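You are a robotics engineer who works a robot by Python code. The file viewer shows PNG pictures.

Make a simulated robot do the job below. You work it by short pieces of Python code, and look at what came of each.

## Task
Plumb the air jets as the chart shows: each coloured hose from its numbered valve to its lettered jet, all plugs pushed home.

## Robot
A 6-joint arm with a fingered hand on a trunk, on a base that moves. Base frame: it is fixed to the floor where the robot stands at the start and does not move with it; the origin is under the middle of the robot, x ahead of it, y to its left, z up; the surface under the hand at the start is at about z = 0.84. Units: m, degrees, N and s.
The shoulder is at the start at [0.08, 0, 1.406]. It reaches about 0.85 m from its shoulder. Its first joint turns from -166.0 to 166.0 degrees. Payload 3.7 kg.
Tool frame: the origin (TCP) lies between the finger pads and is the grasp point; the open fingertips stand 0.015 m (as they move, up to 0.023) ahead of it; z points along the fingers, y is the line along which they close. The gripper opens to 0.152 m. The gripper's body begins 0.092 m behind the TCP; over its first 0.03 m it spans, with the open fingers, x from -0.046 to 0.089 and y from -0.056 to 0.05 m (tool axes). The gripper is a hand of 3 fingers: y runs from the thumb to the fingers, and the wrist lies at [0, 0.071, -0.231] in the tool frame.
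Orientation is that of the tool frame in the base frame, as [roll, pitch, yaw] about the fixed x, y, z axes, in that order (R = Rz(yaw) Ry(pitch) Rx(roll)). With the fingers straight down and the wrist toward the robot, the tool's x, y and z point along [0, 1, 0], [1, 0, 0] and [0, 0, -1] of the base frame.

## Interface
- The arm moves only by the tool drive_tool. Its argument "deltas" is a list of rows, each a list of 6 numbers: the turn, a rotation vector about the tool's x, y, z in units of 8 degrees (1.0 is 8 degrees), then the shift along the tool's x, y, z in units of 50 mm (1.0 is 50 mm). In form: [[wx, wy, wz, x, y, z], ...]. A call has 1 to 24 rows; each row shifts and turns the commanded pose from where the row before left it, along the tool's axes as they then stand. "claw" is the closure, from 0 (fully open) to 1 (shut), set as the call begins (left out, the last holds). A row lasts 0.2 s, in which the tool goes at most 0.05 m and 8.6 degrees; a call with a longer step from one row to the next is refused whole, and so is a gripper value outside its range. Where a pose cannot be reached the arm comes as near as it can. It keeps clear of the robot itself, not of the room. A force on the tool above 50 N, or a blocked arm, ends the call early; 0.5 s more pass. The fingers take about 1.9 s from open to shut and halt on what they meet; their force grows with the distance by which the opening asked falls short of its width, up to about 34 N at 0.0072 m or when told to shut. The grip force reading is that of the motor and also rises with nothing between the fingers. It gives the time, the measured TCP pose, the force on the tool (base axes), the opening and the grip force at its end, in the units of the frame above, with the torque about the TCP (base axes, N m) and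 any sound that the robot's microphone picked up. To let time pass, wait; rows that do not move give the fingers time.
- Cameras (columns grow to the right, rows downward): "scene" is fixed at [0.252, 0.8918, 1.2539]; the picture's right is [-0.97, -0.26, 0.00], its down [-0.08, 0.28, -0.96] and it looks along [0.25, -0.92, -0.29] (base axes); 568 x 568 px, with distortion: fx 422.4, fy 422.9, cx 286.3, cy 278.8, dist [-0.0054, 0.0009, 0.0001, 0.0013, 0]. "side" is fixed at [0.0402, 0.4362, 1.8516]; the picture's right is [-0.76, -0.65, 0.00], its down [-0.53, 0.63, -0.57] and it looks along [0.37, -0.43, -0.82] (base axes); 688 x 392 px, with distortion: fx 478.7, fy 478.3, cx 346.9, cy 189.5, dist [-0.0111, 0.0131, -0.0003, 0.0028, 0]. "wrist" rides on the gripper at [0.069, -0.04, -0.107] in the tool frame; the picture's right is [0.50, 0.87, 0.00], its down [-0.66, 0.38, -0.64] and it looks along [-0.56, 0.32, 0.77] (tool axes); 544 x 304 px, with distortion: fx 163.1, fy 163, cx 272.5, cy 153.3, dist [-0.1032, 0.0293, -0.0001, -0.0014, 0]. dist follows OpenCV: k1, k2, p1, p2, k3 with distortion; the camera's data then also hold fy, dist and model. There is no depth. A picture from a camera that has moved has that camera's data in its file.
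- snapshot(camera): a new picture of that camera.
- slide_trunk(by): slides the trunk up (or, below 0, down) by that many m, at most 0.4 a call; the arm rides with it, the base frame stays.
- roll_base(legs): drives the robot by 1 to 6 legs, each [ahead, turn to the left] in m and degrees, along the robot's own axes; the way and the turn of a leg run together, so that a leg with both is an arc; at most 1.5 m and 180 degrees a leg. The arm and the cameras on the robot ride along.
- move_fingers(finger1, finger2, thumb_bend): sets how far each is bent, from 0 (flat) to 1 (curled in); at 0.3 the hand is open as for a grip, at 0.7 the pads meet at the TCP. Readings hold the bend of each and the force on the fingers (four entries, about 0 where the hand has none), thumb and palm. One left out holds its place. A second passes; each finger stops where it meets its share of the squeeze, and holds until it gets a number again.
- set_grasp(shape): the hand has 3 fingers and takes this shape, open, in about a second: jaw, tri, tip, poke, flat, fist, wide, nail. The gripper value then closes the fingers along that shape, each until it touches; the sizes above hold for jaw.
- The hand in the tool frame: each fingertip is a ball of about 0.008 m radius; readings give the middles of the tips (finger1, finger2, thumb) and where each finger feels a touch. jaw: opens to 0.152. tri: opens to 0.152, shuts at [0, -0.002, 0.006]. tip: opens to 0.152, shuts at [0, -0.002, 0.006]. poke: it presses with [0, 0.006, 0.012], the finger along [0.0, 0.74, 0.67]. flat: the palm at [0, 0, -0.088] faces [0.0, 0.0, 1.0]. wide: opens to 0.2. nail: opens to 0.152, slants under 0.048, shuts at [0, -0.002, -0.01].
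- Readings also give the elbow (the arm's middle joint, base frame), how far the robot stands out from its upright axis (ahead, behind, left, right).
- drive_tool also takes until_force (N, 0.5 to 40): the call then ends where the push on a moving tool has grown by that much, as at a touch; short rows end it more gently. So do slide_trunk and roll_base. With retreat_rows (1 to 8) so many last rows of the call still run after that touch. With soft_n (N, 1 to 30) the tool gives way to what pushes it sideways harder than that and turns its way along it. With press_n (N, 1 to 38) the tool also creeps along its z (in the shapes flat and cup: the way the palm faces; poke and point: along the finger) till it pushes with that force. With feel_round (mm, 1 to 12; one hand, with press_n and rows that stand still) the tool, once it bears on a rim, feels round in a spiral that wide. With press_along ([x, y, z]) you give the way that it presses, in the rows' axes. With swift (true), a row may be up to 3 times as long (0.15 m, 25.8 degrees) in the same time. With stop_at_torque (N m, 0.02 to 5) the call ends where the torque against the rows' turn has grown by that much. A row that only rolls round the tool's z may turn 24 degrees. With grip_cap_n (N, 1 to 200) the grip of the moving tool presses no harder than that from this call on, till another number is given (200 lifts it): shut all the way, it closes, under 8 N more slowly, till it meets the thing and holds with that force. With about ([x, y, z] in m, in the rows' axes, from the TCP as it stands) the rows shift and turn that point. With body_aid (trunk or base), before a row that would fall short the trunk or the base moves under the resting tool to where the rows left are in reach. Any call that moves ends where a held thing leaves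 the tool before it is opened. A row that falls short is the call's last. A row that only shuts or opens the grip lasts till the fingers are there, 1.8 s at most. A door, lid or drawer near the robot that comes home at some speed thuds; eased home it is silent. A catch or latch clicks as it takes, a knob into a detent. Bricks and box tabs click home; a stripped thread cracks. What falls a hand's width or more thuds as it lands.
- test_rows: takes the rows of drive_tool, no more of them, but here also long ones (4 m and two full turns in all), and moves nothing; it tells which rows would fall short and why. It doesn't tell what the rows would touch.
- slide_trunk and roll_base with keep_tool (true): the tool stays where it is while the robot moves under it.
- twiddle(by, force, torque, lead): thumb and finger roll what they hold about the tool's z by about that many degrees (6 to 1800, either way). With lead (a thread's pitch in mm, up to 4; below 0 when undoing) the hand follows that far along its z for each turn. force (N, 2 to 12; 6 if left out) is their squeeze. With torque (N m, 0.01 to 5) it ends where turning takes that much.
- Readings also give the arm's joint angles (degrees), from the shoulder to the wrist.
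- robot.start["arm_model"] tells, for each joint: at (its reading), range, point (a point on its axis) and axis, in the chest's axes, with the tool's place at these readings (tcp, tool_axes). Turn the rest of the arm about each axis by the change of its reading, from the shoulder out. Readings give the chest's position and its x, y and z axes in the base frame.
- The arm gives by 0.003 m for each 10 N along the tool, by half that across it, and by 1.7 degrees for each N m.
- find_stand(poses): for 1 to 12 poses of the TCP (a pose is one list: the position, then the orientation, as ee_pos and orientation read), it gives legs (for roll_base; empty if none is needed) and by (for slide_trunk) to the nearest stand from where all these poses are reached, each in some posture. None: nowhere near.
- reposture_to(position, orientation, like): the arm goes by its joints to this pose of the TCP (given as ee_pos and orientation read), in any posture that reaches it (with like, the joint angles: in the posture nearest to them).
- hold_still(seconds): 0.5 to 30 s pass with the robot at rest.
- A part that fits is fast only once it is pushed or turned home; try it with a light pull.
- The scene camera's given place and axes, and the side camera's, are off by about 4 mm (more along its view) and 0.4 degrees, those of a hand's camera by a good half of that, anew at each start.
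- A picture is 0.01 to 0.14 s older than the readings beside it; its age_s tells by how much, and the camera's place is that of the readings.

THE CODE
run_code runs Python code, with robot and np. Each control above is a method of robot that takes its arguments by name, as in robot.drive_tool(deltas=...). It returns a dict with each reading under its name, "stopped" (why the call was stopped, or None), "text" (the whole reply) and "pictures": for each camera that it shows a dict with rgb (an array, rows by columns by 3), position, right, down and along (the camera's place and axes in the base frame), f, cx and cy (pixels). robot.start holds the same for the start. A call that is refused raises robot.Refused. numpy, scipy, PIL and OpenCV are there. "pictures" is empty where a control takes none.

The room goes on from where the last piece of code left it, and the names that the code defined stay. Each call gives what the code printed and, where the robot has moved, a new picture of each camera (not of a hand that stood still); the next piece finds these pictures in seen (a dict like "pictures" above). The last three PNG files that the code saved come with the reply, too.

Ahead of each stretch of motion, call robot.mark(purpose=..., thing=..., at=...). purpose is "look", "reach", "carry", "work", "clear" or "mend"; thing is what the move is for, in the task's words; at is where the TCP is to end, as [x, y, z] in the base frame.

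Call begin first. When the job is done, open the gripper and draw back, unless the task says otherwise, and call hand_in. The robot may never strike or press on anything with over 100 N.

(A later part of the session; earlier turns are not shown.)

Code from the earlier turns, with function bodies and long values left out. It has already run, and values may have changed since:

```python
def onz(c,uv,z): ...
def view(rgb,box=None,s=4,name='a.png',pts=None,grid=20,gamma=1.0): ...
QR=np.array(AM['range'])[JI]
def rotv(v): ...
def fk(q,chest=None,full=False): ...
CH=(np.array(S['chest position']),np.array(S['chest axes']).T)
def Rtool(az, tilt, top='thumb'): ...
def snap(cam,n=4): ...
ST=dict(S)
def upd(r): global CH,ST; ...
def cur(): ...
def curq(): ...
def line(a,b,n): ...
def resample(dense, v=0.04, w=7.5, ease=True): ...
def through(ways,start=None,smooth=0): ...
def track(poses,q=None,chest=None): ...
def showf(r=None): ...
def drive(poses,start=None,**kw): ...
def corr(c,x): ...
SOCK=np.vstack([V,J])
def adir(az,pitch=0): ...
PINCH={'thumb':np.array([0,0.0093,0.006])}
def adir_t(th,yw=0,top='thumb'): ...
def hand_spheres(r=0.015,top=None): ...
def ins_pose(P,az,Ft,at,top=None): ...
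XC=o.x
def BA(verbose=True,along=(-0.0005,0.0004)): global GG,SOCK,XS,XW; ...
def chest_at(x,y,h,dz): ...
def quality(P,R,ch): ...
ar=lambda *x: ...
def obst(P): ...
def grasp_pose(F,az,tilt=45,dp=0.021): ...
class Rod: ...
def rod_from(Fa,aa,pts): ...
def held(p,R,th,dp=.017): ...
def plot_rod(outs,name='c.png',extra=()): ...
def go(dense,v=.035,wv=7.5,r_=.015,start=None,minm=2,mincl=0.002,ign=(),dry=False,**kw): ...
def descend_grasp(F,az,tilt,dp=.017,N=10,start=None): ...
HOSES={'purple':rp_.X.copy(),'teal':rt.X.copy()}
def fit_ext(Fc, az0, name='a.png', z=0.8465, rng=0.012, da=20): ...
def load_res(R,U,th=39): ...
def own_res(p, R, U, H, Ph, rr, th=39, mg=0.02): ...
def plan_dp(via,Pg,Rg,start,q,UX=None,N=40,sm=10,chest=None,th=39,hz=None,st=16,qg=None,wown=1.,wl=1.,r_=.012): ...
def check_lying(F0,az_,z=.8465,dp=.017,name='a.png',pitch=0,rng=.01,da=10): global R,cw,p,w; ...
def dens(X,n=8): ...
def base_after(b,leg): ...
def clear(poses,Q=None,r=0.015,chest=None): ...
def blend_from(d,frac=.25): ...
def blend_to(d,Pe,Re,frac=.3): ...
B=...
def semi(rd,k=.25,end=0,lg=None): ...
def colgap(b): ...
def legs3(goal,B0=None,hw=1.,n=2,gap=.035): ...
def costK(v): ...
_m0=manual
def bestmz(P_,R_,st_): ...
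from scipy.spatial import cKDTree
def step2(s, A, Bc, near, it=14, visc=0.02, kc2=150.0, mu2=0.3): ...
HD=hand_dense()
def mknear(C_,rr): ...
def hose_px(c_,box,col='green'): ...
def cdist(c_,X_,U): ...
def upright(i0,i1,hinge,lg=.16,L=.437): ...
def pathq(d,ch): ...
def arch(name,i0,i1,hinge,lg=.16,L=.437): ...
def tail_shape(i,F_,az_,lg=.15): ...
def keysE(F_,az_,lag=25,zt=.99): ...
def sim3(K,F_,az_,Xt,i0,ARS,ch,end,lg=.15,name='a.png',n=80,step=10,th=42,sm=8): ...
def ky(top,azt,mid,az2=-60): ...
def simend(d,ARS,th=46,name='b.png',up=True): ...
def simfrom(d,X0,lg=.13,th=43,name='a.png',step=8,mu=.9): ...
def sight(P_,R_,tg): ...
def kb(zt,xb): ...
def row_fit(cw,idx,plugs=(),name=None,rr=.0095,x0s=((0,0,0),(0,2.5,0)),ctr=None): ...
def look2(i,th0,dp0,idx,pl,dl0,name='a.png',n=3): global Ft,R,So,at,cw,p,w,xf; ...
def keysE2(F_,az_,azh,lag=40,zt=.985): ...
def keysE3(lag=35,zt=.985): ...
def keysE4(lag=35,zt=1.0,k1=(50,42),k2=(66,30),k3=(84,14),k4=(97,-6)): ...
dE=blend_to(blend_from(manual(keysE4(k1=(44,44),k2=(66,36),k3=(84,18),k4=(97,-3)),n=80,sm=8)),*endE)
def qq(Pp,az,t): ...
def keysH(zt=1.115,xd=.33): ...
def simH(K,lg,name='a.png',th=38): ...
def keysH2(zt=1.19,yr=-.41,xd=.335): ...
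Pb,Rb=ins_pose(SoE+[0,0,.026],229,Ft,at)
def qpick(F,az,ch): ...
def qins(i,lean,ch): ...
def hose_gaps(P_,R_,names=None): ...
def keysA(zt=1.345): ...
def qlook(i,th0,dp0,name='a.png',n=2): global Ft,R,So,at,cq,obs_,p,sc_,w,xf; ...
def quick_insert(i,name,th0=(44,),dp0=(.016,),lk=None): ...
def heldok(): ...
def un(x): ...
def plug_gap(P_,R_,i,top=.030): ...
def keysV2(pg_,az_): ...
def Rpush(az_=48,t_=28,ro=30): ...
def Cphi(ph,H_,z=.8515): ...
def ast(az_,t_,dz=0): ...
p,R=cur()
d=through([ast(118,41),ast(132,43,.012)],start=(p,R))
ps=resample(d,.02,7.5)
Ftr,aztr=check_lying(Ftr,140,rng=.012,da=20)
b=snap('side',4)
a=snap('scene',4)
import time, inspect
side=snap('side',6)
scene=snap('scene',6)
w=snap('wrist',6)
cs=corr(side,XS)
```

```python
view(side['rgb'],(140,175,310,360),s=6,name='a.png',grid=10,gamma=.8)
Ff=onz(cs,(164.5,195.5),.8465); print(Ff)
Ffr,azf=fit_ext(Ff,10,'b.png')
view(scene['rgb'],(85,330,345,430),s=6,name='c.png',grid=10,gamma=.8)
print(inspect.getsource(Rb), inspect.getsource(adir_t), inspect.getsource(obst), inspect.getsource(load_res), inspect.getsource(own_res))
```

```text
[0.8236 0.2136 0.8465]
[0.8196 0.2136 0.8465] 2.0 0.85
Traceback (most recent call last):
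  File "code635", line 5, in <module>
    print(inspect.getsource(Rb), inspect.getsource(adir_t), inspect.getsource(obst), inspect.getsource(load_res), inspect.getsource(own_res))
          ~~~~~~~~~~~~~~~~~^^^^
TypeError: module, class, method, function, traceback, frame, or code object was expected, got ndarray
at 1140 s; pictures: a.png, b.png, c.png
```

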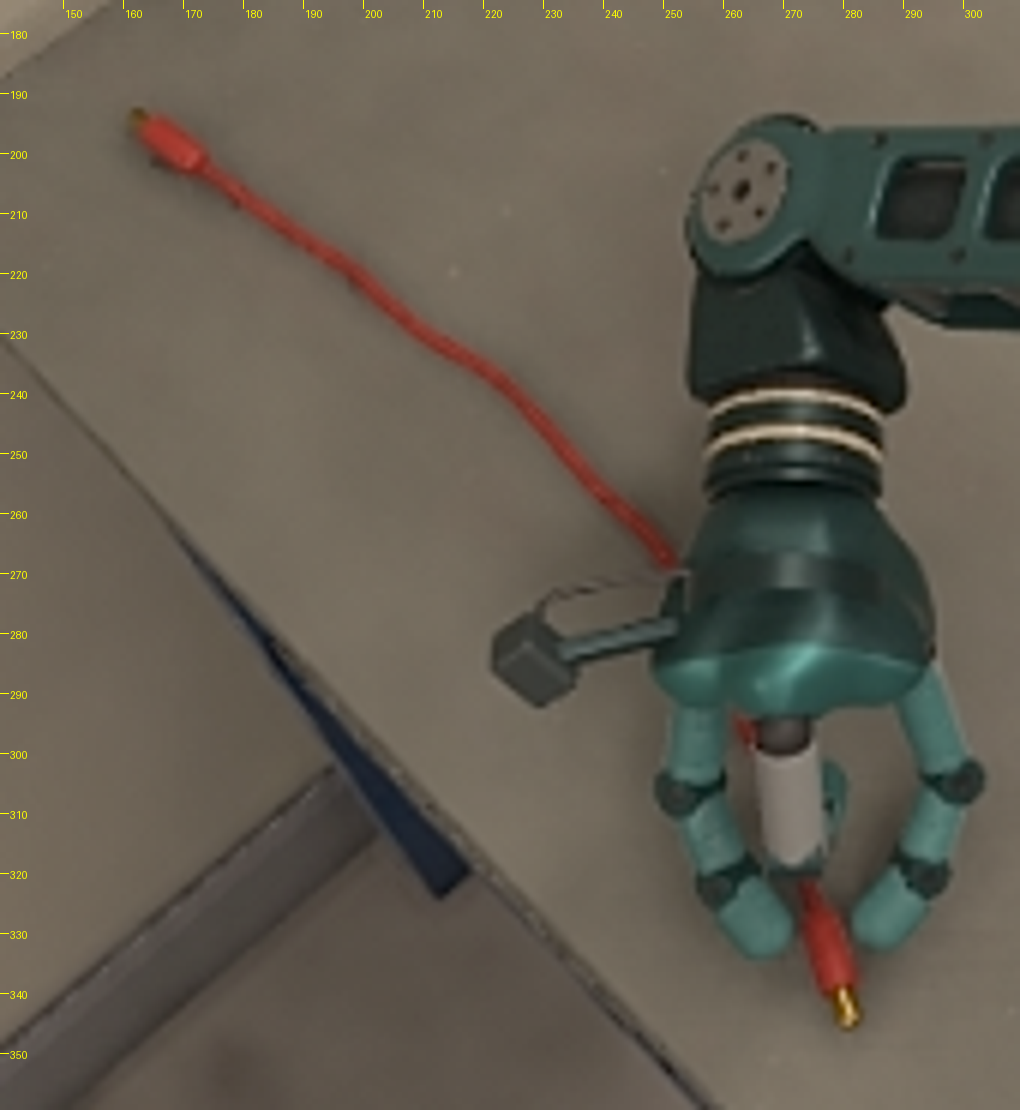

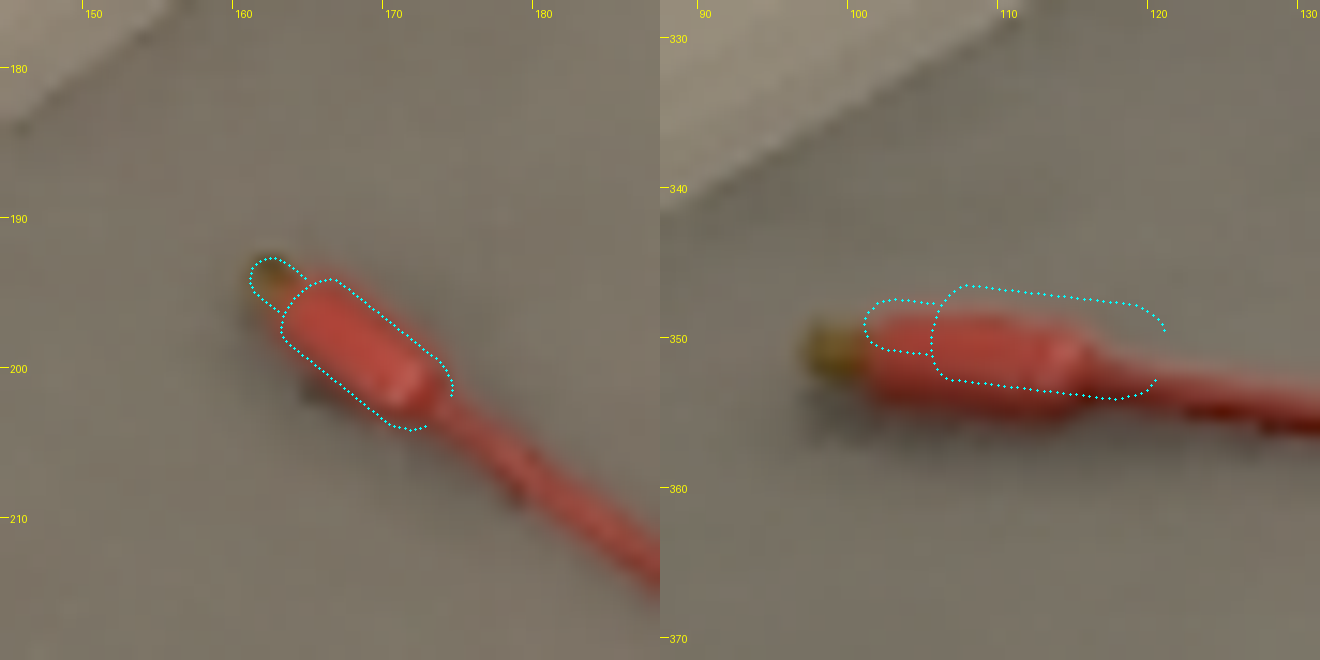

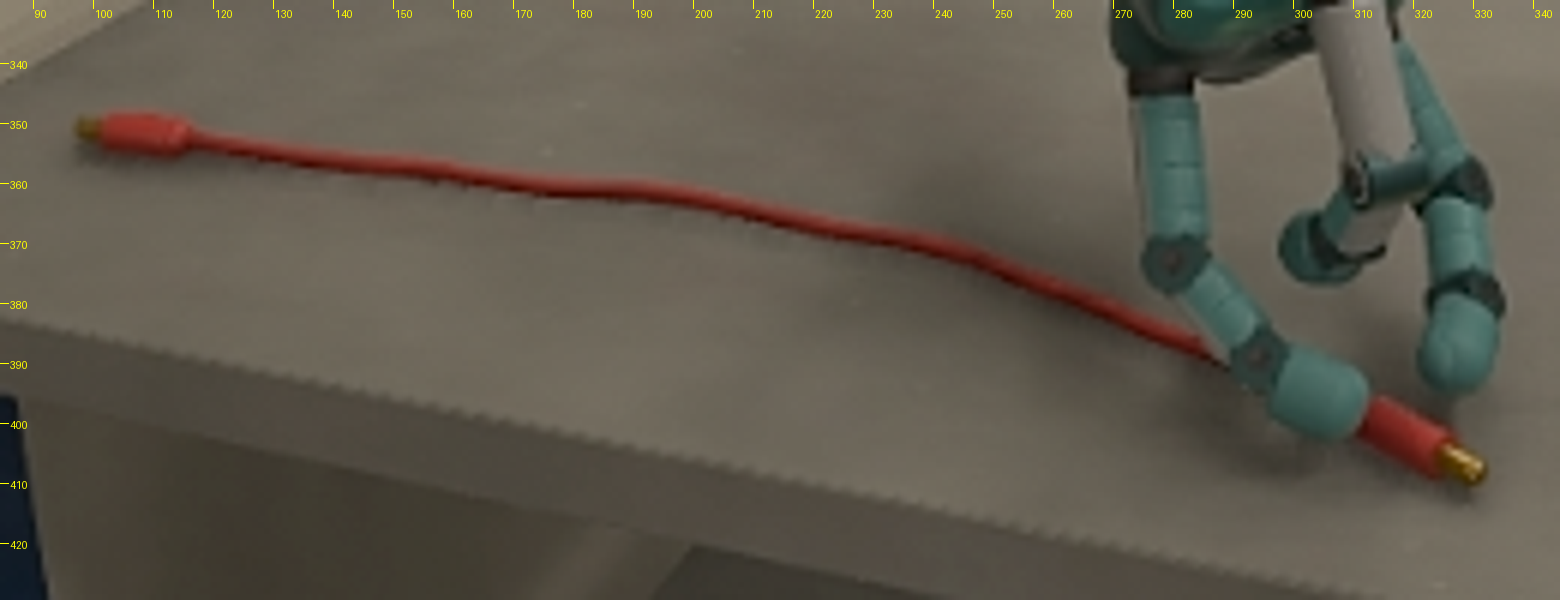

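```python
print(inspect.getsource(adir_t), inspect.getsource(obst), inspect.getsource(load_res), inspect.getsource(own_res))
px=[(274,322),(263,295),(251,268),(240,258),(230,247),(222,238),(216,234),(210,231),(198,220),(190,215),(180,208),(173,202),(164.5,196),(162,194)]
RED=np.array([onz(cs,u,.843 if 0<k<11 else .8465) for k,u in enumerate(px)]); print(np.round(RED,3)); print(np.linalg.norm(np.diff(RED[:-2],axis=0),axis=1).sum())
def Rb(az,tilt,roll=0.):
    R_=Rtool(az,tilt); a=R_@adir_t(42); return rotv(a*np.radians(roll))@R_
print(np.round(B,3),CH[0],curq())
print('grasp margins (hand az x tilt) by trunk height at the present stand')
for azh in (135,140,145,150):
    for tl in (36,40,44,48):
        P_,R_=grasp_pose(Ftr-adir(150.9)*.017+adir(azh)*.017,azh,tl,.017)
        print(azh,tl,[int(quality(P_,R_,chest_at(*B,dz))[0]) for dz in (.065,.04,.02,0,-.02,-.05,-.08,-.12)])
```

```text
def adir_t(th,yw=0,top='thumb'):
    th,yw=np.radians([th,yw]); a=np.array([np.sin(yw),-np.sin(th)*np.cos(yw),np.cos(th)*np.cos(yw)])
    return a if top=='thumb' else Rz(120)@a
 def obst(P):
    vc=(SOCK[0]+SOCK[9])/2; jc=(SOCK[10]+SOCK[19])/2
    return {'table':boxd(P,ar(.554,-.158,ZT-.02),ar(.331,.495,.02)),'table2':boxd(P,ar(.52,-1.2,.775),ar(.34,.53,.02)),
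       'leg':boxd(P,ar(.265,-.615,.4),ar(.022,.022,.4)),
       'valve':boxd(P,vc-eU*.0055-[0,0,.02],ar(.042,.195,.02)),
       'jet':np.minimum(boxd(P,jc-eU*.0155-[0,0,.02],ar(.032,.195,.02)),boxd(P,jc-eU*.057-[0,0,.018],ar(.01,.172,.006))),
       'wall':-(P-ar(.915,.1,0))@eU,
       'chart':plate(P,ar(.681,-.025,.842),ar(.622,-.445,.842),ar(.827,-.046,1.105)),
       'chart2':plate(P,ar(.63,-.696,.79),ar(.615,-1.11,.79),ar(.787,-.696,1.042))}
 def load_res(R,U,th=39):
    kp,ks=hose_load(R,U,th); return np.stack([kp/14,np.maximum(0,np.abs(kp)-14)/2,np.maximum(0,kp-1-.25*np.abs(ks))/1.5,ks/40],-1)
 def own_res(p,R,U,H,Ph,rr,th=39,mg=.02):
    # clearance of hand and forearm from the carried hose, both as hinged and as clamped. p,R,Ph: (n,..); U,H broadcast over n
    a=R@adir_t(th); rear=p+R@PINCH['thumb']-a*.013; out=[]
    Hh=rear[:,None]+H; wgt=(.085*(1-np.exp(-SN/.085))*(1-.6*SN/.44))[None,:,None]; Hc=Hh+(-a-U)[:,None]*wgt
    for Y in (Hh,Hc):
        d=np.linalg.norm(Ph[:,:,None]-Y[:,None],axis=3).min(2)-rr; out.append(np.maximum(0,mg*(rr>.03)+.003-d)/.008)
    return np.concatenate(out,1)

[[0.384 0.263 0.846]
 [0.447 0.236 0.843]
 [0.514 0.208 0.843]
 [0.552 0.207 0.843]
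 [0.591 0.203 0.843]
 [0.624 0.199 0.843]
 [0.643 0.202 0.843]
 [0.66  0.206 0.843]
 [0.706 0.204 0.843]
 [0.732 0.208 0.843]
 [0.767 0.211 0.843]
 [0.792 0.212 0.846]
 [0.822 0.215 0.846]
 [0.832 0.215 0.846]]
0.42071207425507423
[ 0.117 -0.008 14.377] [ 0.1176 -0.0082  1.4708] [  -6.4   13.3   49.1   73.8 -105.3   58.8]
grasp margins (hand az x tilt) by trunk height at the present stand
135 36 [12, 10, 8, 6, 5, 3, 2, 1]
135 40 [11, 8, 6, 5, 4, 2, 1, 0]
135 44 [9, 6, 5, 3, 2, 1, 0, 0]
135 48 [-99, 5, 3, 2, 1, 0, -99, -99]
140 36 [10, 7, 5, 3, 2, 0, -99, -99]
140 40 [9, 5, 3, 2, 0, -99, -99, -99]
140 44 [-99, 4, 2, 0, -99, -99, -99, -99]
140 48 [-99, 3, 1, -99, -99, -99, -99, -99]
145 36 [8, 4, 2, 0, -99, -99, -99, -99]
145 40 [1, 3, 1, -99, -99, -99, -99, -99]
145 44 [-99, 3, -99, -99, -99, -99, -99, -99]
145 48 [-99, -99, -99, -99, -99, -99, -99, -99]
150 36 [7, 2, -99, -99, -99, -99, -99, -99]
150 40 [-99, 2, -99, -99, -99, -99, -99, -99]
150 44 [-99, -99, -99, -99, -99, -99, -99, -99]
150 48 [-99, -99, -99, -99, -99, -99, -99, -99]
at 1140 s; pictures: none, as the robot has not moved
```

```python
def gp(azh,tl,F=None,az=150.9,dp=.017):
    F=Ftr if F is None else F
    return grasp_pose(F-adir(az)*dp+adir(azh)*dp,azh,tl,dp)
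def ip(i,lean,th,h=0.,dp=.017,yaw=0):
    a=adir_t(th,yaw); return ins_pose(SOCK[i]+[0,0,h],lean,PINCH['thumb']+a*dp,a)
print(QR)
for azh,tl in ((140,40),(143,38),(145,36),(150,36)):
    print(azh,tl,[ (int(x[0]),None if x[1] is None else np.round(x[1]).tolist()) for x in [quality(*gp(azh,tl),chest_at(*B,.065))]])
for st_ in [B,(.118,-.008,0),(.118,-.008,-15),(.118,-.008,-30),(.07,-.02,14),(.02,-.03,14),(.0,-.1,14),(.1,-.1,14),(.1,.1,14),(.05,.1,14),(.1,.2,0),(.1,-.1,40),(.1,-.2,40)]:
    print(np.round(st_,2),'gap %.3f'%colgap(np.array(st_)),'G150/48',bestmz(*gp(150,48),st_),'G144/44',bestmz(*gp(144,44),st_),'V1',bestmz(*ip(0,155,48),st_),'far',bestmz(*grasp_pose(ar(.71,.13,.8465),50,48,.017),st_),'C',bestmz(*ip(12,229,39),st_))
```

```text
[[-164.  164.]
 [ -66.  124.]
 [   2.  147.]
 [-164.  164.]
 [-115.   55.]
 [-172.  172.]]
140 40 [(9, [-9.0, 21.0, 35.0, 66.0, -105.0, 50.0])]
143 38 [(9, [-11.0, 21.0, 37.0, 64.0, -106.0, 51.0])]
145 36 [(8, [-12.0, 20.0, 40.0, 63.0, -106.0, 52.0])]
150 36 [(7, [-13.0, 25.0, 31.0, 59.0, -107.0, 47.0])]
[ 0.12 -0.01 14.38] gap 0.050 G150/48 -99[] G144/44   3[] V1  30[-0.06,+0.06] far  35[-0.16,+0.02] C  24[-0.02,+0.06]
[ 0.12 -0.01  0.  ] gap 0.050 G150/48 -99[] G144/44   6[+0.04,+0.04] V1  30[-0.06,+0.06] far  35[-0.16,+0.02] C  22[-0.02,+0.06]
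[  0.12  -0.01 -15.  ] gap 0.050 G150/48   1[] G144/44   6[+0.00,+0.02] V1  30[-0.06,+0.06] far  35[-0.16,+0.02] C  21[-0.02,+0.06]
[  0.12  -0.01 -30.  ] gap 0.050 G150/48   1[] G144/44   6[-0.02,+0.02] V1  30[-0.06,+0.06] far  35[-0.16,+0.02] C  20[+0.00,+0.06]
[ 0.07 -0.02 14.  ] gap 0.085 G150/48 -99[] G144/44   0[] V1  32[-0.06,+0.06] far  35[-0.18,-0.02] C  24[-0.02,+0.06]
[ 0.02 -0.03 14.  ] gap 0.123 G150/48 -99[] G144/44 -99[] V1  34[-0.08,+0.06] far  35[-0.22,-0.06] C  25[-0.04,+0.06]
[ 0.  -0.1 14. ] gap 0.191 G150/48 -99[] G144/44   1[] V1  34[-0.08,+0.06] far  33[-0.22,-0.10] C  21[-0.02,+0.06]
[ 0.1 -0.1 14. ] gap 0.140 G150/48   1[] G144/44   9[-0.20,-0.02] V1  30[-0.06,+0.06] far  35[-0.16,+0.02] C  19[+0.00,+0.06]
[ 0.1  0.1 14. ] gap -0.027 G150/48 -99[] G144/44 -99[] V1  35[-0.08,+0.06] far  35[-0.18,-0.02] C  26[-0.10,+0.06]
[ 0.05  0.1  14.  ] gap 0.009 G150/48 -99[] G144/44 -99[] V1  39[-0.10,+0.06] far  35[-0.22,-0.06] C  25[-0.10,+0.04]
[0.1 0.2 0. ] gap -0.088 G150/48 -99[] G144/44 -99[] V1  36[-0.12,+0.06] far  31[-0.20,-0.06] C  17[-0.20,-0.10]
[ 0.1 -0.1 40. ] gap 0.093 G150/48 -99[] G144/44   4[-0.02,-0.02] V1  31[-0.06,+0.06] far  35[-0.18,+0.00] C  20[+0.00,+0.06]
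[ 0.1 -0.2 40. ] gap 0.088 G150/48   5[-0.24,-0.12] G144/44  12[-0.22,-0.08] V1  30[-0.04,+0.06] far  35[-0.18,-0.02] C  18[+0.00,+0.06]
at 1140 s; pictures: none, as the robot has not moved
```

```python
for th in (46,52,58):
    for lean in (100,115,130,140,150,160,170):
        P_,R_=ip(0,lean,th); cl=clear([(P_,R_)],np.array([quality(P_,R_,CH)[1]]),.016)
        print(th,lean,'m',int(quality(P_,R_,CH)[0]),int(quality(*ip(0,lean,th,.04),CH)[0]),'V2',plug_gap(P_,R_,1),{k:v[0] for k,v in hose_gaps(P_,R_).items()},{k:v[0] for k,v in cl.items()})
print('C:')
for lean in (120,130,139,150,184,215,222,229,236,245):
    P_,R_=ip(12,lean,39); print(lean,'m',int(quality(P_,R_,CH)[0]),int(quality(*ip(12,lean,39,.04),CH)[0]),'B',plug_gap(P_,R_,11),'D',plug_gap(P_,R_,13),{k:v[0] for k,v in hose_gaps(P_,R_).items()})
```

```text
46 100 m 28 19 V2 22.8 {} {'table': 0.0439, 'valve': 0.0086, 'plugs': 0.0206}
46 115 m 28 19 V2 20.0 {} {'table': 0.0439, 'valve': 0.0086, 'plugs': 0.017}
46 130 m 29 20 V2 15.2 {'yellow': -3} {'table': 0.0439, 'valve': 0.0086, 'plugs': 0.0124}
46 140 m 29 20 V2 11.4 {'yellow': -11} {'table': 0.0439, 'valve': 0.0086, 'plugs': 0.0078}
46 150 m 29 20 V2 7.5 {'yellow': -11} {'table': 0.0439, 'valve': 0.0086, 'plugs': 0.0032}
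46 160 m 29 20 V2 3.9 {'yellow': -15, 'blue': 7} {'table': 0.0439, 'valve': 0.0086, 'plugs': -0.0011}
46 170 m 28 20 V2 0.8 {'yellow': -17, 'blue': -7} {'table': 0.0439, 'valve': 0.0086, 'plugs': -0.0047}
52 100 m 33 24 V2 22.7 {} {'table': 0.0437, 'valve': 0.0085, 'plugs': 0.0206}
52 115 m 35 26 V2 20.1 {} {'table': 0.0437, 'valve': 0.0085, 'plugs': 0.017}
52 130 m 37 28 V2 16.1 {'yellow': -1} {'table': 0.0437, 'valve': 0.0085, 'plugs': 0.0135}
52 140 m 37 29 V2 12.4 {'yellow': -11} {'table': 0.0437, 'valve': 0.0083, 'plugs': 0.0091}
52 150 m 38 29 V2 8.4 {'yellow': -10} {'table': 0.0437, 'valve': 0.0083, 'plugs': 0.0045}
52 160 m 37 28 V2 4.7 {'yellow': -21} {'table': 0.0437, 'valve': 0.0083, 'plugs': 0.0}
52 170 m 36 27 V2 1.4 {'yellow': -23, 'blue': -9} {'table': 0.0437, 'valve': 0.0084, 'plugs': -0.0039}
58 100 m 38 29 V2 22.6 {} {'table': 0.0385, 'valve': 0.0085, 'plugs': 0.0207}
58 115 m 41 32 V2 20.0 {} {'table': 0.0385, 'valve': 0.0085, 'plugs': 0.0171}
58 130 m 45 36 V2 16.7 {'yellow': 0} {'table': 0.0385, 'valve': 0.0045, 'plugs': 0.0135}
58 140 m 47 38 V2 13.3 {'yellow': -10} {'table': 0.0385, 'valve': 0.0031, 'plugs': 0.0104}
58 150 m 46 38 V2 9.4 {'yellow': -12} {'table': 0.0385, 'valve': 0.0031, 'plugs': 0.0057}
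58 160 m 46 37 V2 5.5 {'yellow': -27} {'table': 0.0385, 'valve': 0.0031, 'plugs': 0.0011}
58 170 m 44 35 V2 1.9 {'yellow': -29, 'blue': -10} {'table': 0.0385, 'valve': 0.0032, 'jet': 0.0581, 'plugs': -0.003}
C:
120 m 18 10 B 6.1 D 17.7 {'green': 2, 'yellow': -5, 'blue': -2}
130 m 18 10 B 8.4 D 14.0 {'green': 0, 'yellow': -6, 'blue': 1}
139 m 18 10 B 4.7 D 10.5 {'white': 4, 'green': -3, 'yellow': -8, 'blue': 7}
150 m 18 10 B 0.8 D 6.3 {'white': 0, 'green': -5, 'yellow': -10}
184 m 20 11 B 0.0 D -2.1 {'black': -7, 'white': -6, 'green': 0, 'yellow': -8}
215 m 23 14 B 10.4 D 4.6 {'black': -3, 'white': 2, 'yellow': -7}
222 m 24 15 B 13.1 D 7.5 {'black': -2, 'white': 0, 'yellow': -6}
229 m 25 16 B 15.8 D 8.8 {'black': 0, 'white': -1, 'yellow': -5}
236 m 26 17 B 18.3 D 5.2 {'black': 1, 'white': -3, 'yellow': -5}
245 m 27 18 B 21.0 D 0.3 {'purple': 6, 'black': 0, 'white': -8, 'yellow': -5}
at 1140 s; pictures: none, as the robot has not moved
```

```python
def sim_red(keys,th=51,lg=.15,name='a.png',hinge=1,n=60,mu=.9,verbose=True):
    d=_m0(keys,n,14)
    X=np.vstack([RED[1:-2],RED[-1]+[.004,0,0]])
    rd=Rod(rod_from(Ftr,adir(150.9),X),lg,.15,mu,.435); semi(rd,.0001,hinge)
    o=[]
    for pz0,pz in zip([d[0]]+d[:-1],d):
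        for p_,R_ in line(pz0,pz,2):
            C_=HD[0]@R_.T+p_; keep=cKDTree(rd.X).query(C_)[0]-HD[1]<.03
            step2(rd,held(p_,R_,th),None,mknear(C_[keep],HD[1][keep]) if keep.any() else (lambda P:(np.ones(len(P)),np.zeros((len(P),3)))),it=18)
        k=R_.T@rd.kap(); Xd=dens(rd.X[3:],4); hg=(np.linalg.norm(C_[:,None]-Xd,axis=2)-HD[1][:,None]-.003).min()
        o.append((p_,R_,rd.X.copy(),k[0],k@adir_t(th+90),hg,obst(Xd)['chart'].min()))
    Xf=o[-1][2]; a=Xf[-3]-Xf[-5]
    if verbose:
        print('kap ',[int(x[3]) for x in o[::4]+o[-1:]]); print('side',[int(x[4]) for x in o[::4]+o[-1:]]); print('hand',[int(x[5]*1000) for x in o[::4]+o[-1:]],'chart %.3f'%min(x[6] for x in o))
        print('tail',np.round(Xf[-2],3),'az %.0f'%np.degrees(np.arctan2(a[1],a[0])),'top %.3f'%Xf[:,2].max(),'path',pathq(d,CH)[0],{k:v[0] for k,v in clear(d,None,.016).items()},'hoses',min(min([v[0] for v in hose_gaps(*x).values()]+[8]) for x in d[::2]+d[-1:]))
    if name: plot_rod(o[::6]+[o[-1]],name,extra=list(HOSES.values()))
    return d,o,rd
pc0=Ftr-adir(150.9)*.017+[0,0,.001]; print(pc0)
V1h=SOCK[0]+[0,0,.045]
KA=[(pc0,145,38),(pc0+[.005,-.01,.04],143,34),(ar(.42,.12,.92),140,20),(ar(.49,-.03,.94),135,-5),(ar(.545,-.17,.95),127,-42),(V1h+[0,0,.012],125,-51),(V1h,125,-51)]
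dA,oA,rdA=sim_red(KA,name='a.png')
KB=[(pc0,145,38),(pc0+[.005,-.01,.04],145,34),(ar(.40,.10,.92),148,20),(ar(.47,-.06,.95),148,-10),(ar(.54,-.18,.96),142,-42),(V1h+[0,0,.012],140,-51),(V1h,140,-51)]
dB,oB,rdB=sim_red(KB,name='b.png')
```

```text
[0.3611 0.2821 0.8475]
kap  [2, 5, 6, 7, 9, 10, 10, 11, 11, 11, 10, 7, 3, -1, -5, -7]
side [3, 2, 2, 3, 5, 7, 9, 11, 13, 14, 16, 18, 19, 19, 18, 17]
hand [9, 9, 10, 10, 10, 11, 11, 11, 11, 11, 11, 10, 9, 8, 7, 7] chart 0.029
tail [0.77  0.11  0.847] az 58 top 0.990 path -21.41696406317115 {'table': -0.0013, 'valve': 0.0365, 'plugs': 0.0182} hoses -7
kap  [2, 5, 6, 7, 9, 10, 11, 11, 12, 12, 12, 10, 7, 3, 0, -3]
side [3, 1, 1, 3, 6, 8, 9, 10, 11, 12, 14, 16, 18, 19, 19, 18]
hand [9, 9, 10, 10, 10, 10, 11, 11, 11, 11, 11, 11, 10, 9, 8, 8] chart 0.036
tail [0.758 0.115 0.847] az 59 top 0.991 path -28.388156074852873 {'table': -0.0013, 'valve': 0.0365, 'plugs': 0.0154} hoses -12
at 1140 s; pictures: a.png, b.png
```

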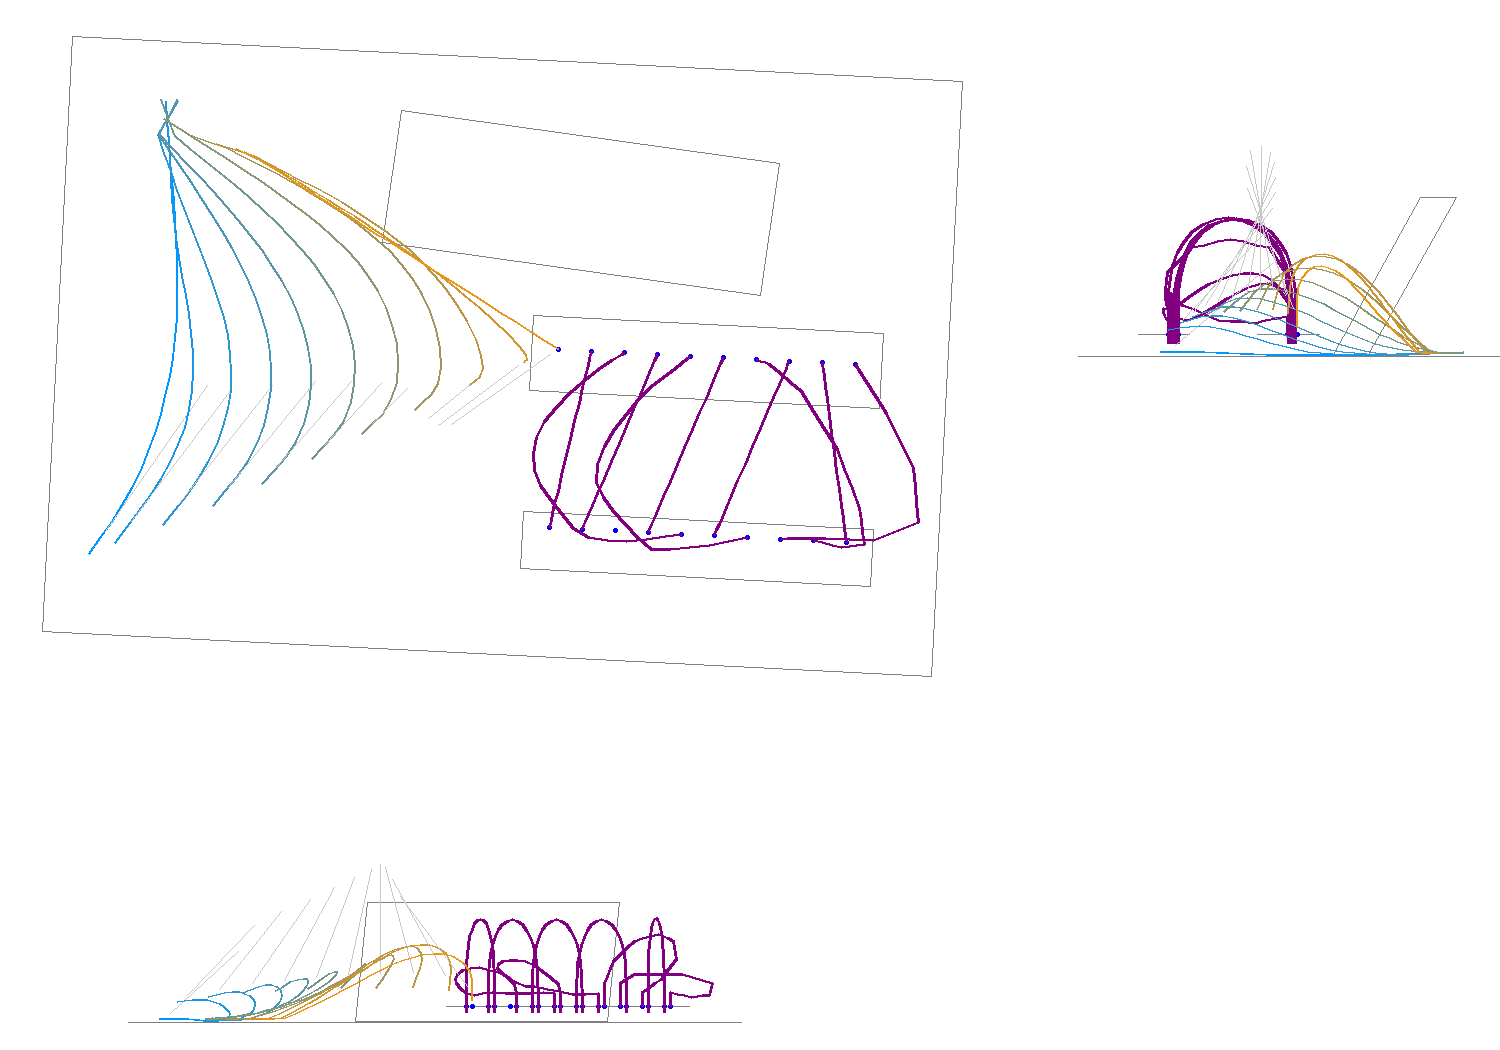

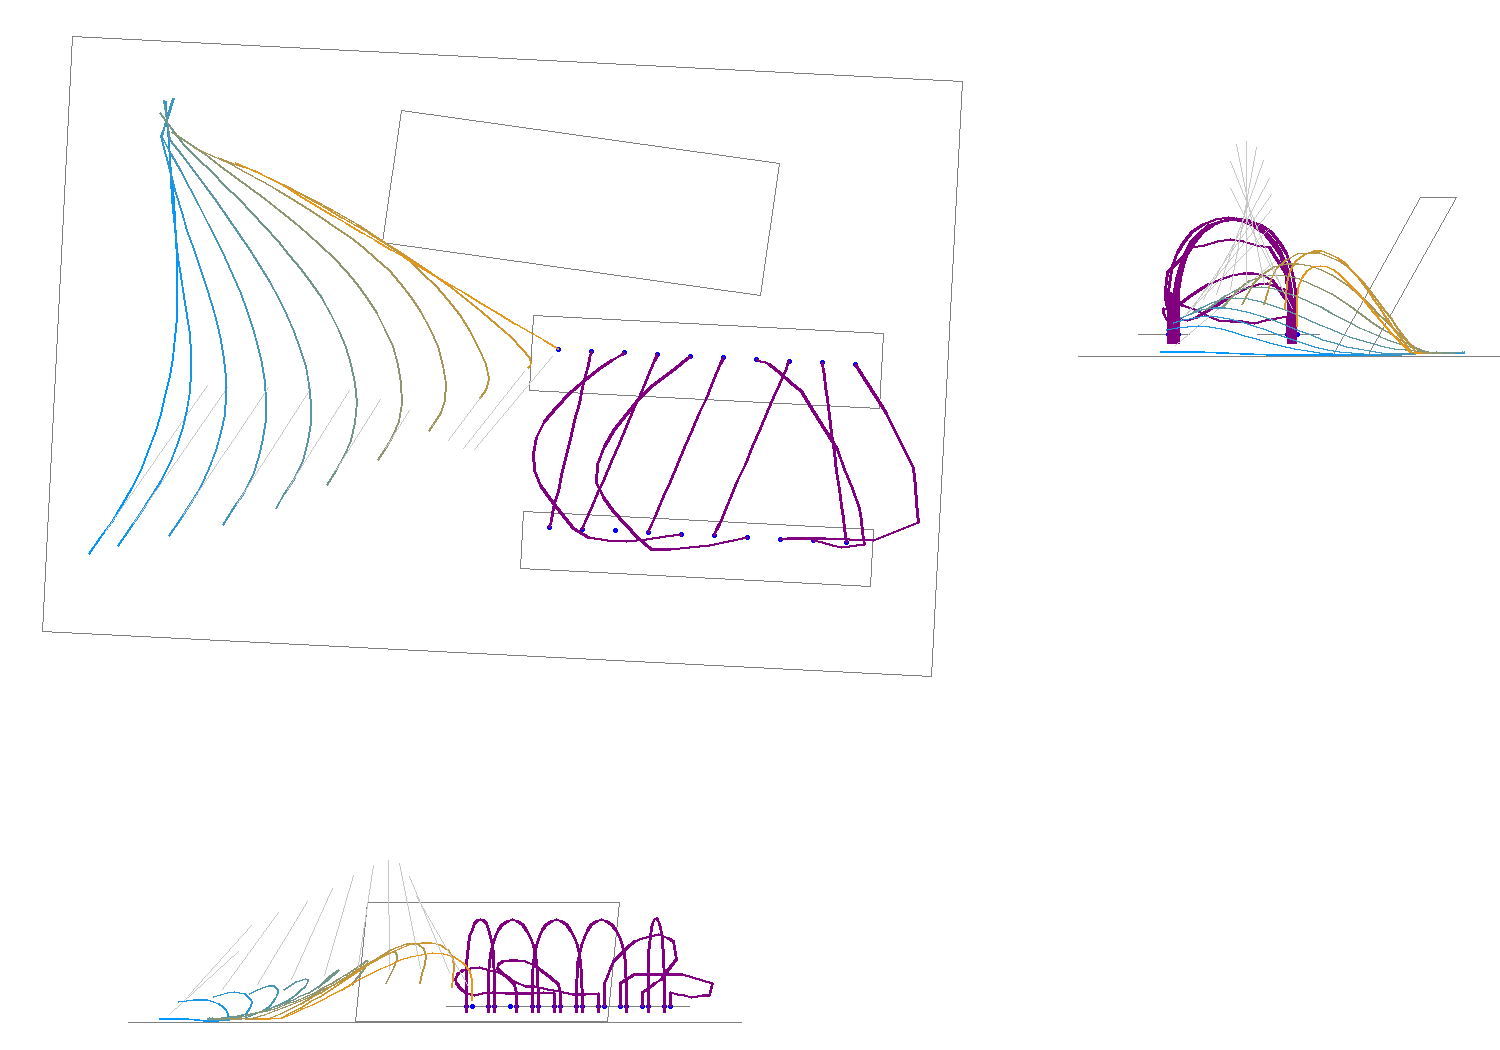

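```python
def showq(d,step=6):
    Q=track(d); print(np.round(Q[::step]).astype(int).tolist())
showq(dA)
KC=[(pc0,145,38),(pc0+[.008,-.012,.03],136,38),(ar(.41,.17,.89),112,30),(ar(.47,.04,.91),108,5),(ar(.52,-.09,.935),116,-30),(ar(.555,-.19,.945),122,-48),(V1h+[0,0,.01],122,-51),(V1h,122,-51)]
dC,oC,rdC=sim_red(KC,name='a.png'); showq(dC)
KD=[(pc0,145,38),(pc0+[.008,-.012,.03],134,36),(ar(.41,.18,.89),100,22),(ar(.46,.06,.91),98,-10),(ar(.515,-.08,.935),110,-38),(ar(.555,-.19,.945),120,-49),(V1h+[0,0,.01],122,-51),(V1h,122,-51)]
dD,oD,rdD=sim_red(KD,name='b.png'); showq(dD)
```

```text
[[-11, 23, 34, 63, -107, 50], [-8, 11, 68, 64, -115, 68], [0, 7, 79, 60, -122, 70], [8, 6, 87, 55, -129, 68], [15, 5, 93, 48, -134, 64], [21, 6, 98, 38, -136, 57], [26, 6, 102, 28, -135, 49], [29, 4, 106, 16, -129, 41], [31, 1, 108, 5, -116, 36], [34, 0, 103, -3, -100, 34]]
kap  [2, 4, 5, 6, 8, 9, 9, 9, 8, 6, 3, 0, -2, -5, -7, -8]
side [3, 3, 5, 9, 12, 14, 15, 16, 17, 18, 19, 19, 19, 19, 18, 17]
hand [9, 9, 9, 10, 10, 10, 10, 10, 10, 10, 9, 9, 8, 7, 7, 6] chart 0.036
tail [0.761 0.115 0.847] az 59 top 0.990 path -3.1206230016067735 {'table': -0.0013, 'valve': 0.0365, 'plugs': 0.0188} hoses -5
[[-11, 23, 34, 63, -107, 50], [-2, 7, 68, 69, -109, 68], [10, 0, 81, 67, -109, 74], [18, -2, 90, 61, -111, 77], [22, -1, 96, 53, -115, 78], [24, 1, 100, 42, -117, 76], [23, 2, 104, 28, -118, 70], [23, 1, 106, 13, -115, 61], [26, 1, 105, 2, -107, 51], [31, 1, 101, -4, -97, 41]]
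kap  [2, 5, 6, 8, 9, 8, 7, 5, 3, 0, -2, -4, -6, -7, -9, -9]
side [3, 4, 9, 13, 15, 16, 17, 18, 19, 19, 19, 19, 18, 18, 17, 17]
hand [9, 9, 10, 10, 10, 10, 10, 10, 9, 9, 8, 7, 7, 7, 6, 6] chart 0.043
tail [0.75  0.122 0.847] az 61 top 0.990 path 6.833042083497148 {'table': -0.0013, 'valve': 0.0365, 'plugs': 0.0188} hoses -5
[[-11, 23, 34, 63, -107, 50], [-2, 3, 76, 68, -104, 73], [6, -7, 94, 63, -97, 84], [9, -8, 103, 52, -97, 91], [9, -6, 108, 38, -101, 94], [10, -3, 108, 26, -106, 91], [12, -2, 108, 14, -108, 82], [15, -2, 107, 4, -106, 71], [22, -1, 104, -3, -102, 58], [29, 0, 101, -6, -95, 45]]
at 1140 s; pictures: a.png, b.png
```

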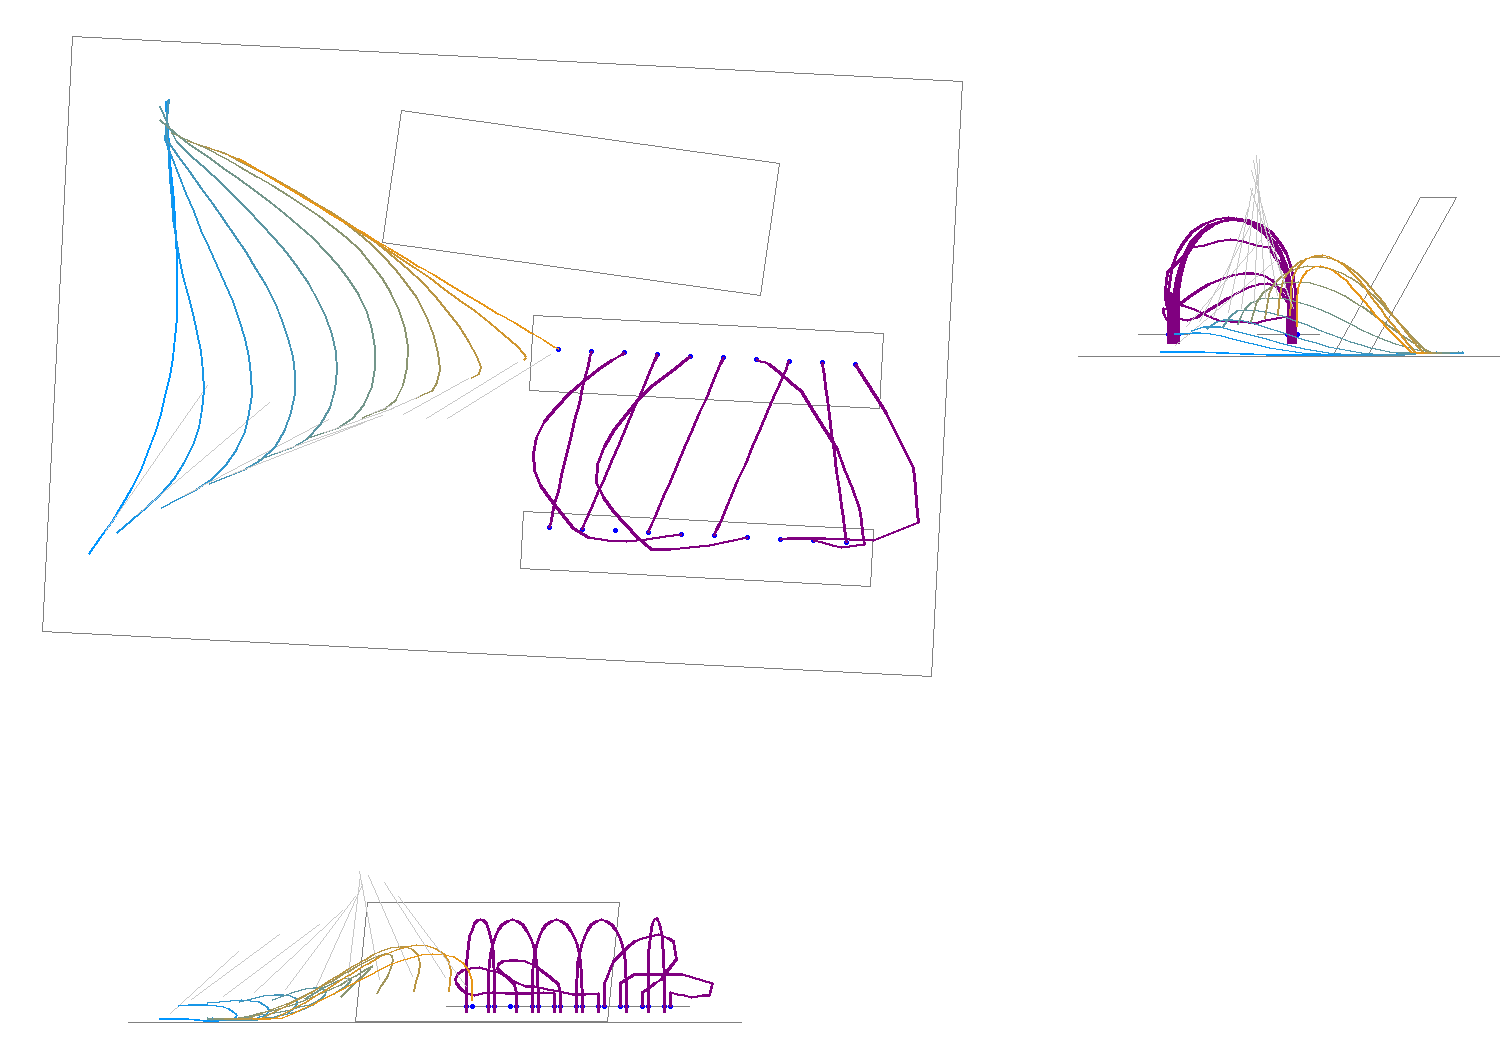

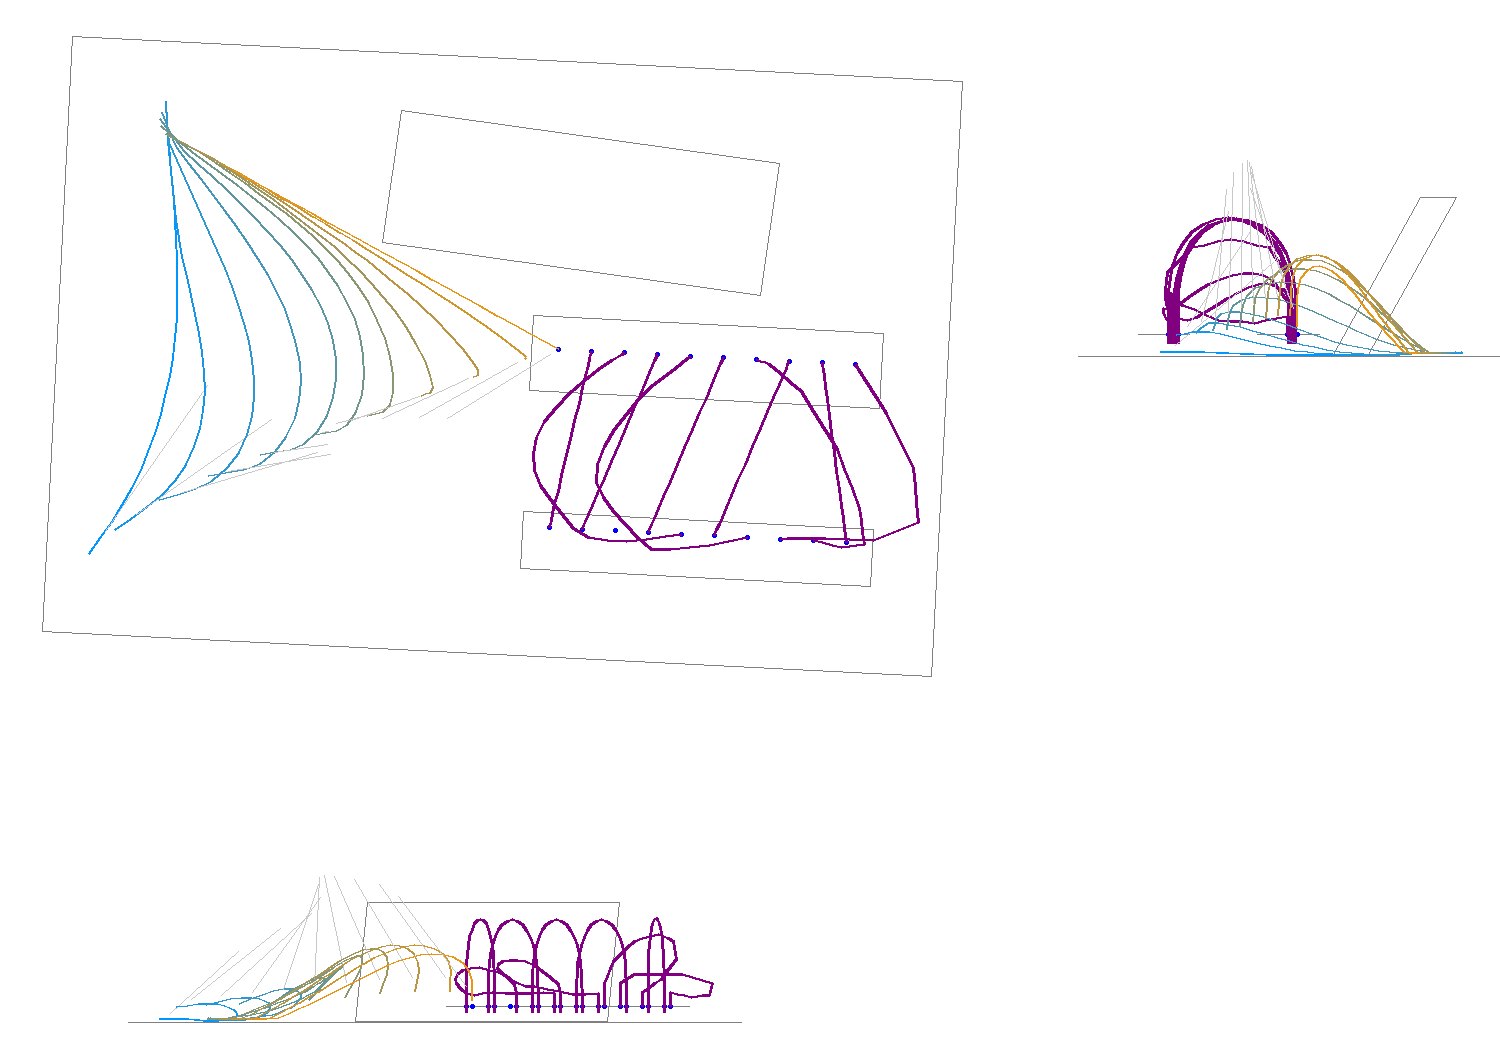

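```python
def tail_report(o,tl=48):
    X=o[-1][2]; a=X[-1]-X[-3]; az=np.degrees(np.arctan2(a[1],a[0])); F=X[-2]+a/np.linalg.norm(a)*.007; F[2]=.8465
    P_,R_=grasp_pose(F,az,tl,.017); m,q_,_=quality(P_,R_,chest_at(*B,-.02)); hp,hr=hand_spheres(.022); C_=hp@R_.T+P_
    pts=fk(q_,chest_at(*B,-.02),True)[2]; C_=np.vstack([C_[-4:],pts[3],(pts[3]+pts[4])/2]); rr=np.r_[hr[-4:],.05,.045]; Xd=dens(X[:-3],5)
    print('tail F',np.round(F,3),'plug az %.0f'%az,'margin',int(m),'hand-hose',np.round((np.linalg.norm(C_[:,None]-Xd,axis=2).min(1)-rr-.003)*1000).astype(int),'chart',np.round((obst(C_)['chart']-rr).min(),3))
def seat_on(rd,o,i=0,lean=120,th=51):
    P_,R_=ip(i,lean,th)
    for p_,R2 in line(o[-1][:2],(P_,R_),8): rd.step(held(p_,R2,th),None,it=25)
    o.append((p_,R2,rd.X.copy())); return o
tail_report(seat_on(rdD,oD))
KE=[(pc0,145,38),(pc0+[.004,-.012,.03],134,36),(ar(.375,.17,.89),104,20),(ar(.39,.04,.91),98,-14),(ar(.415,-.075,.945),106,-42),(ar(.50,-.15,.965),114,-50),(ar(.555,-.195,.955),118,-51),(V1h+[0,0,.012],118,-51),(V1h,118,-51)]
dE,oE,rdE=sim_red(KE,name='a.png'); showq(dE); tail_report(seat_on(rdE,oE))
KF=[(pc0,145,38),(pc0+[.0,-.012,.03],134,36),(ar(.36,.16,.89),104,18),(ar(.36,.02,.91),98,-18),(ar(.375,-.085,.945),106,-44),(ar(.48,-.14,.965),114,-50),(ar(.555,-.19,.955),118,-51),(V1h+[0,0,.012],118,-51),(V1h,118,-51)]
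dF,oF,rdF=sim_red(KF,name='b.png'); showq(dF); tail_report(seat_on(rdF,oF))
```

```text
Traceback (most recent call last):
  File "code641", line 10, in <module>
    tail_report(seat_on(rdD,oD))
    ~~~~~~~~~~~^^^^^^^^^^^^^^^^^
  File "code641", line 4, in tail_report
    pts=fk(q_,chest_at(*B,-.02),True)[2]; C_=np.vstack([C_[-4:],pts[3],(pts[3]+pts[4])/2]); rr=np.r_[hr[-4:],.05,.045]; Xd=dens(X[:-3],5)
        ~~^^^^^^^^^^^^^^^^^^^^^^^^^^^
  File "code4", line 12, in fk
    Ri=rotv(a*np.radians(q[i]-q0[i])); R=Ri@R; t=Ri@(t-p)+p
                         ~^^^
TypeError: 'NoneType' object is not subscriptable
at 1140 s; pictures: none, as the robot has not moved
```

```python
def tail_report(o,tl=48):
    X=o[-1][2]; a=X[-1]-X[-3]; az=np.degrees(np.arctan2(a[1],a[0])); F=X[-2]+a/np.linalg.norm(a)*.007; F[2]=.8465
    P_,R_=grasp_pose(F,az,tl,.017); hp,hr=hand_spheres(.022); C_=(hp@R_.T+P_)[-4:]; rr=hr[-4:]; Xd=dens(X[:-3],5)
    print('tail F',np.round(F,3),'plug az %.0f'%az,'reach',bestmz(P_,R_,B),'hand-hose',np.round((np.linalg.norm(C_[:,None]-Xd,axis=2).min(1)-rr-.003)*1000).astype(int),'chart',np.round((obst(C_)['chart']-rr).min(),3))
tail_report(oD); tail_report(oD[:-1])
KE=[(pc0,145,38),(pc0+[.004,-.012,.03],134,36),(ar(.375,.17,.89),104,20),(ar(.39,.04,.91),98,-14),(ar(.415,-.075,.945),106,-42),(ar(.50,-.15,.965),114,-50),(ar(.555,-.195,.955),118,-51),(V1h+[0,0,.012],118,-51),(V1h,118,-51)]
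dE,oE,rdE=sim_red(KE,name='a.png'); showq(dE); tail_report(oE); tail_report(seat_on(rdE,oE))
KF=[(pc0,145,38),(pc0+[.0,-.012,.03],134,36),(ar(.36,.16,.89),104,18),(ar(.36,.02,.91),98,-18),(ar(.375,-.085,.945),106,-44),(ar(.48,-.14,.965),114,-50),(ar(.555,-.19,.955),118,-51),(V1h+[0,0,.012],118,-51),(V1h,118,-51)]
dF,oF,rdF=sim_red(KF,name='b.png'); showq(dF); tail_report(oF); tail_report(seat_on(rdF,oF))
```

```text
tail F [0.753 0.127 0.846] plug az 61 reach  19[-0.20,-0.06] hand-hose [ -3  89  -6 -47] chart 0.024
tail F [0.753 0.128 0.846] plug az 61 reach  19[-0.20,-0.06] hand-hose [ -5  88 -10 -46] chart 0.024
kap  [2, 5, 7, 8, 9, 8, 6, 3, 0, -2, -5, -7, -9, -11, -12, -12]
side [3, 8, 12, 14, 15, 16, 18, 19, 19, 19, 19, 18, 17, 16, 15, 15]
hand [9, 9, 10, 10, 10, 10, 10, 9, 9, 8, 7, 7, 6, 3, 2, 2] chart 0.066
tail [0.715 0.139 0.847] az 67 top 0.990 path 7.4210390649089675 {'table': -0.0013, 'valve': 0.0365, 'plugs': 0.0197, 'column': 0.0225} hoses -3
[[-11, 23, 34, 63, -107, 50], [-2, 0, 81, 68, -104, 75], [7, -12, 101, 60, -99, 84], [9, -16, 113, 46, -99, 91], [8, -17, 119, 30, -102, 94], [7, -17, 121, 15, -105, 90], [8, -17, 122, 1, -105, 81], [15, -13, 119, -5, -103, 68], [22, -7, 113, -8, -100, 56], [29, -1, 103, -8, -95, 47]]
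tail F [0.718 0.145 0.846] plug az 62 reach  33[-0.18,-0.02] hand-hose [ -5  83  -8 -33] chart 0.052
tail F [0.718 0.144 0.846] plug az 63 reach  32[-0.18,-0.02] hand-hose [ -2  85  -4 -35] chart 0.051
kap  [2, 5, 7, 8, 9, 8, 5, 2, 0, -3, -5, -6, -7, -9, -10, -11]
side [3, 9, 12, 14, 15, 17, 18, 19, 19, 19, 17, 15, 13, 12, 12, 11]
hand [9, 10, 10, 10, 10, 10, 10, 9, 8, 8, 7, 7, 6, 6, 5, 5] chart 0.083
tail [0.692 0.131 0.847] az 71 top 0.999 path -8.75 {'table': -0.0013, 'valve': 0.0365, 'plugs': 0.0197, 'column': -0.0175} hoses -3
[[-11, 23, 34, 63, -107, 50], [-2, -2, 83, 67, -104, 75], [7, -14, 104, 58, -99, 84], [9, -20, 116, 44, -99, 90], [8, -22, 123, 27, -101, 92], [6, -23, 125, 11, -103, 89], [9, -23, 125, -3, -101, 79], [16, -17, 121, -7, -101, 66], [22, -9, 114, -9, -100, 56], [29, -1, 103, -8, -95, 47]]
tail F [0.696 0.137 0.846] plug az 49 reach  35[-0.16,+0.04] hand-hose [-3 56 16 27] chart 0.06
tail F [0.697 0.137 0.846] plug az 49 reach  35[-0.16,+0.04] hand-hose [ 0 58 19 28] chart 0.061
at 1140 s; pictures: a.png, b.png
```

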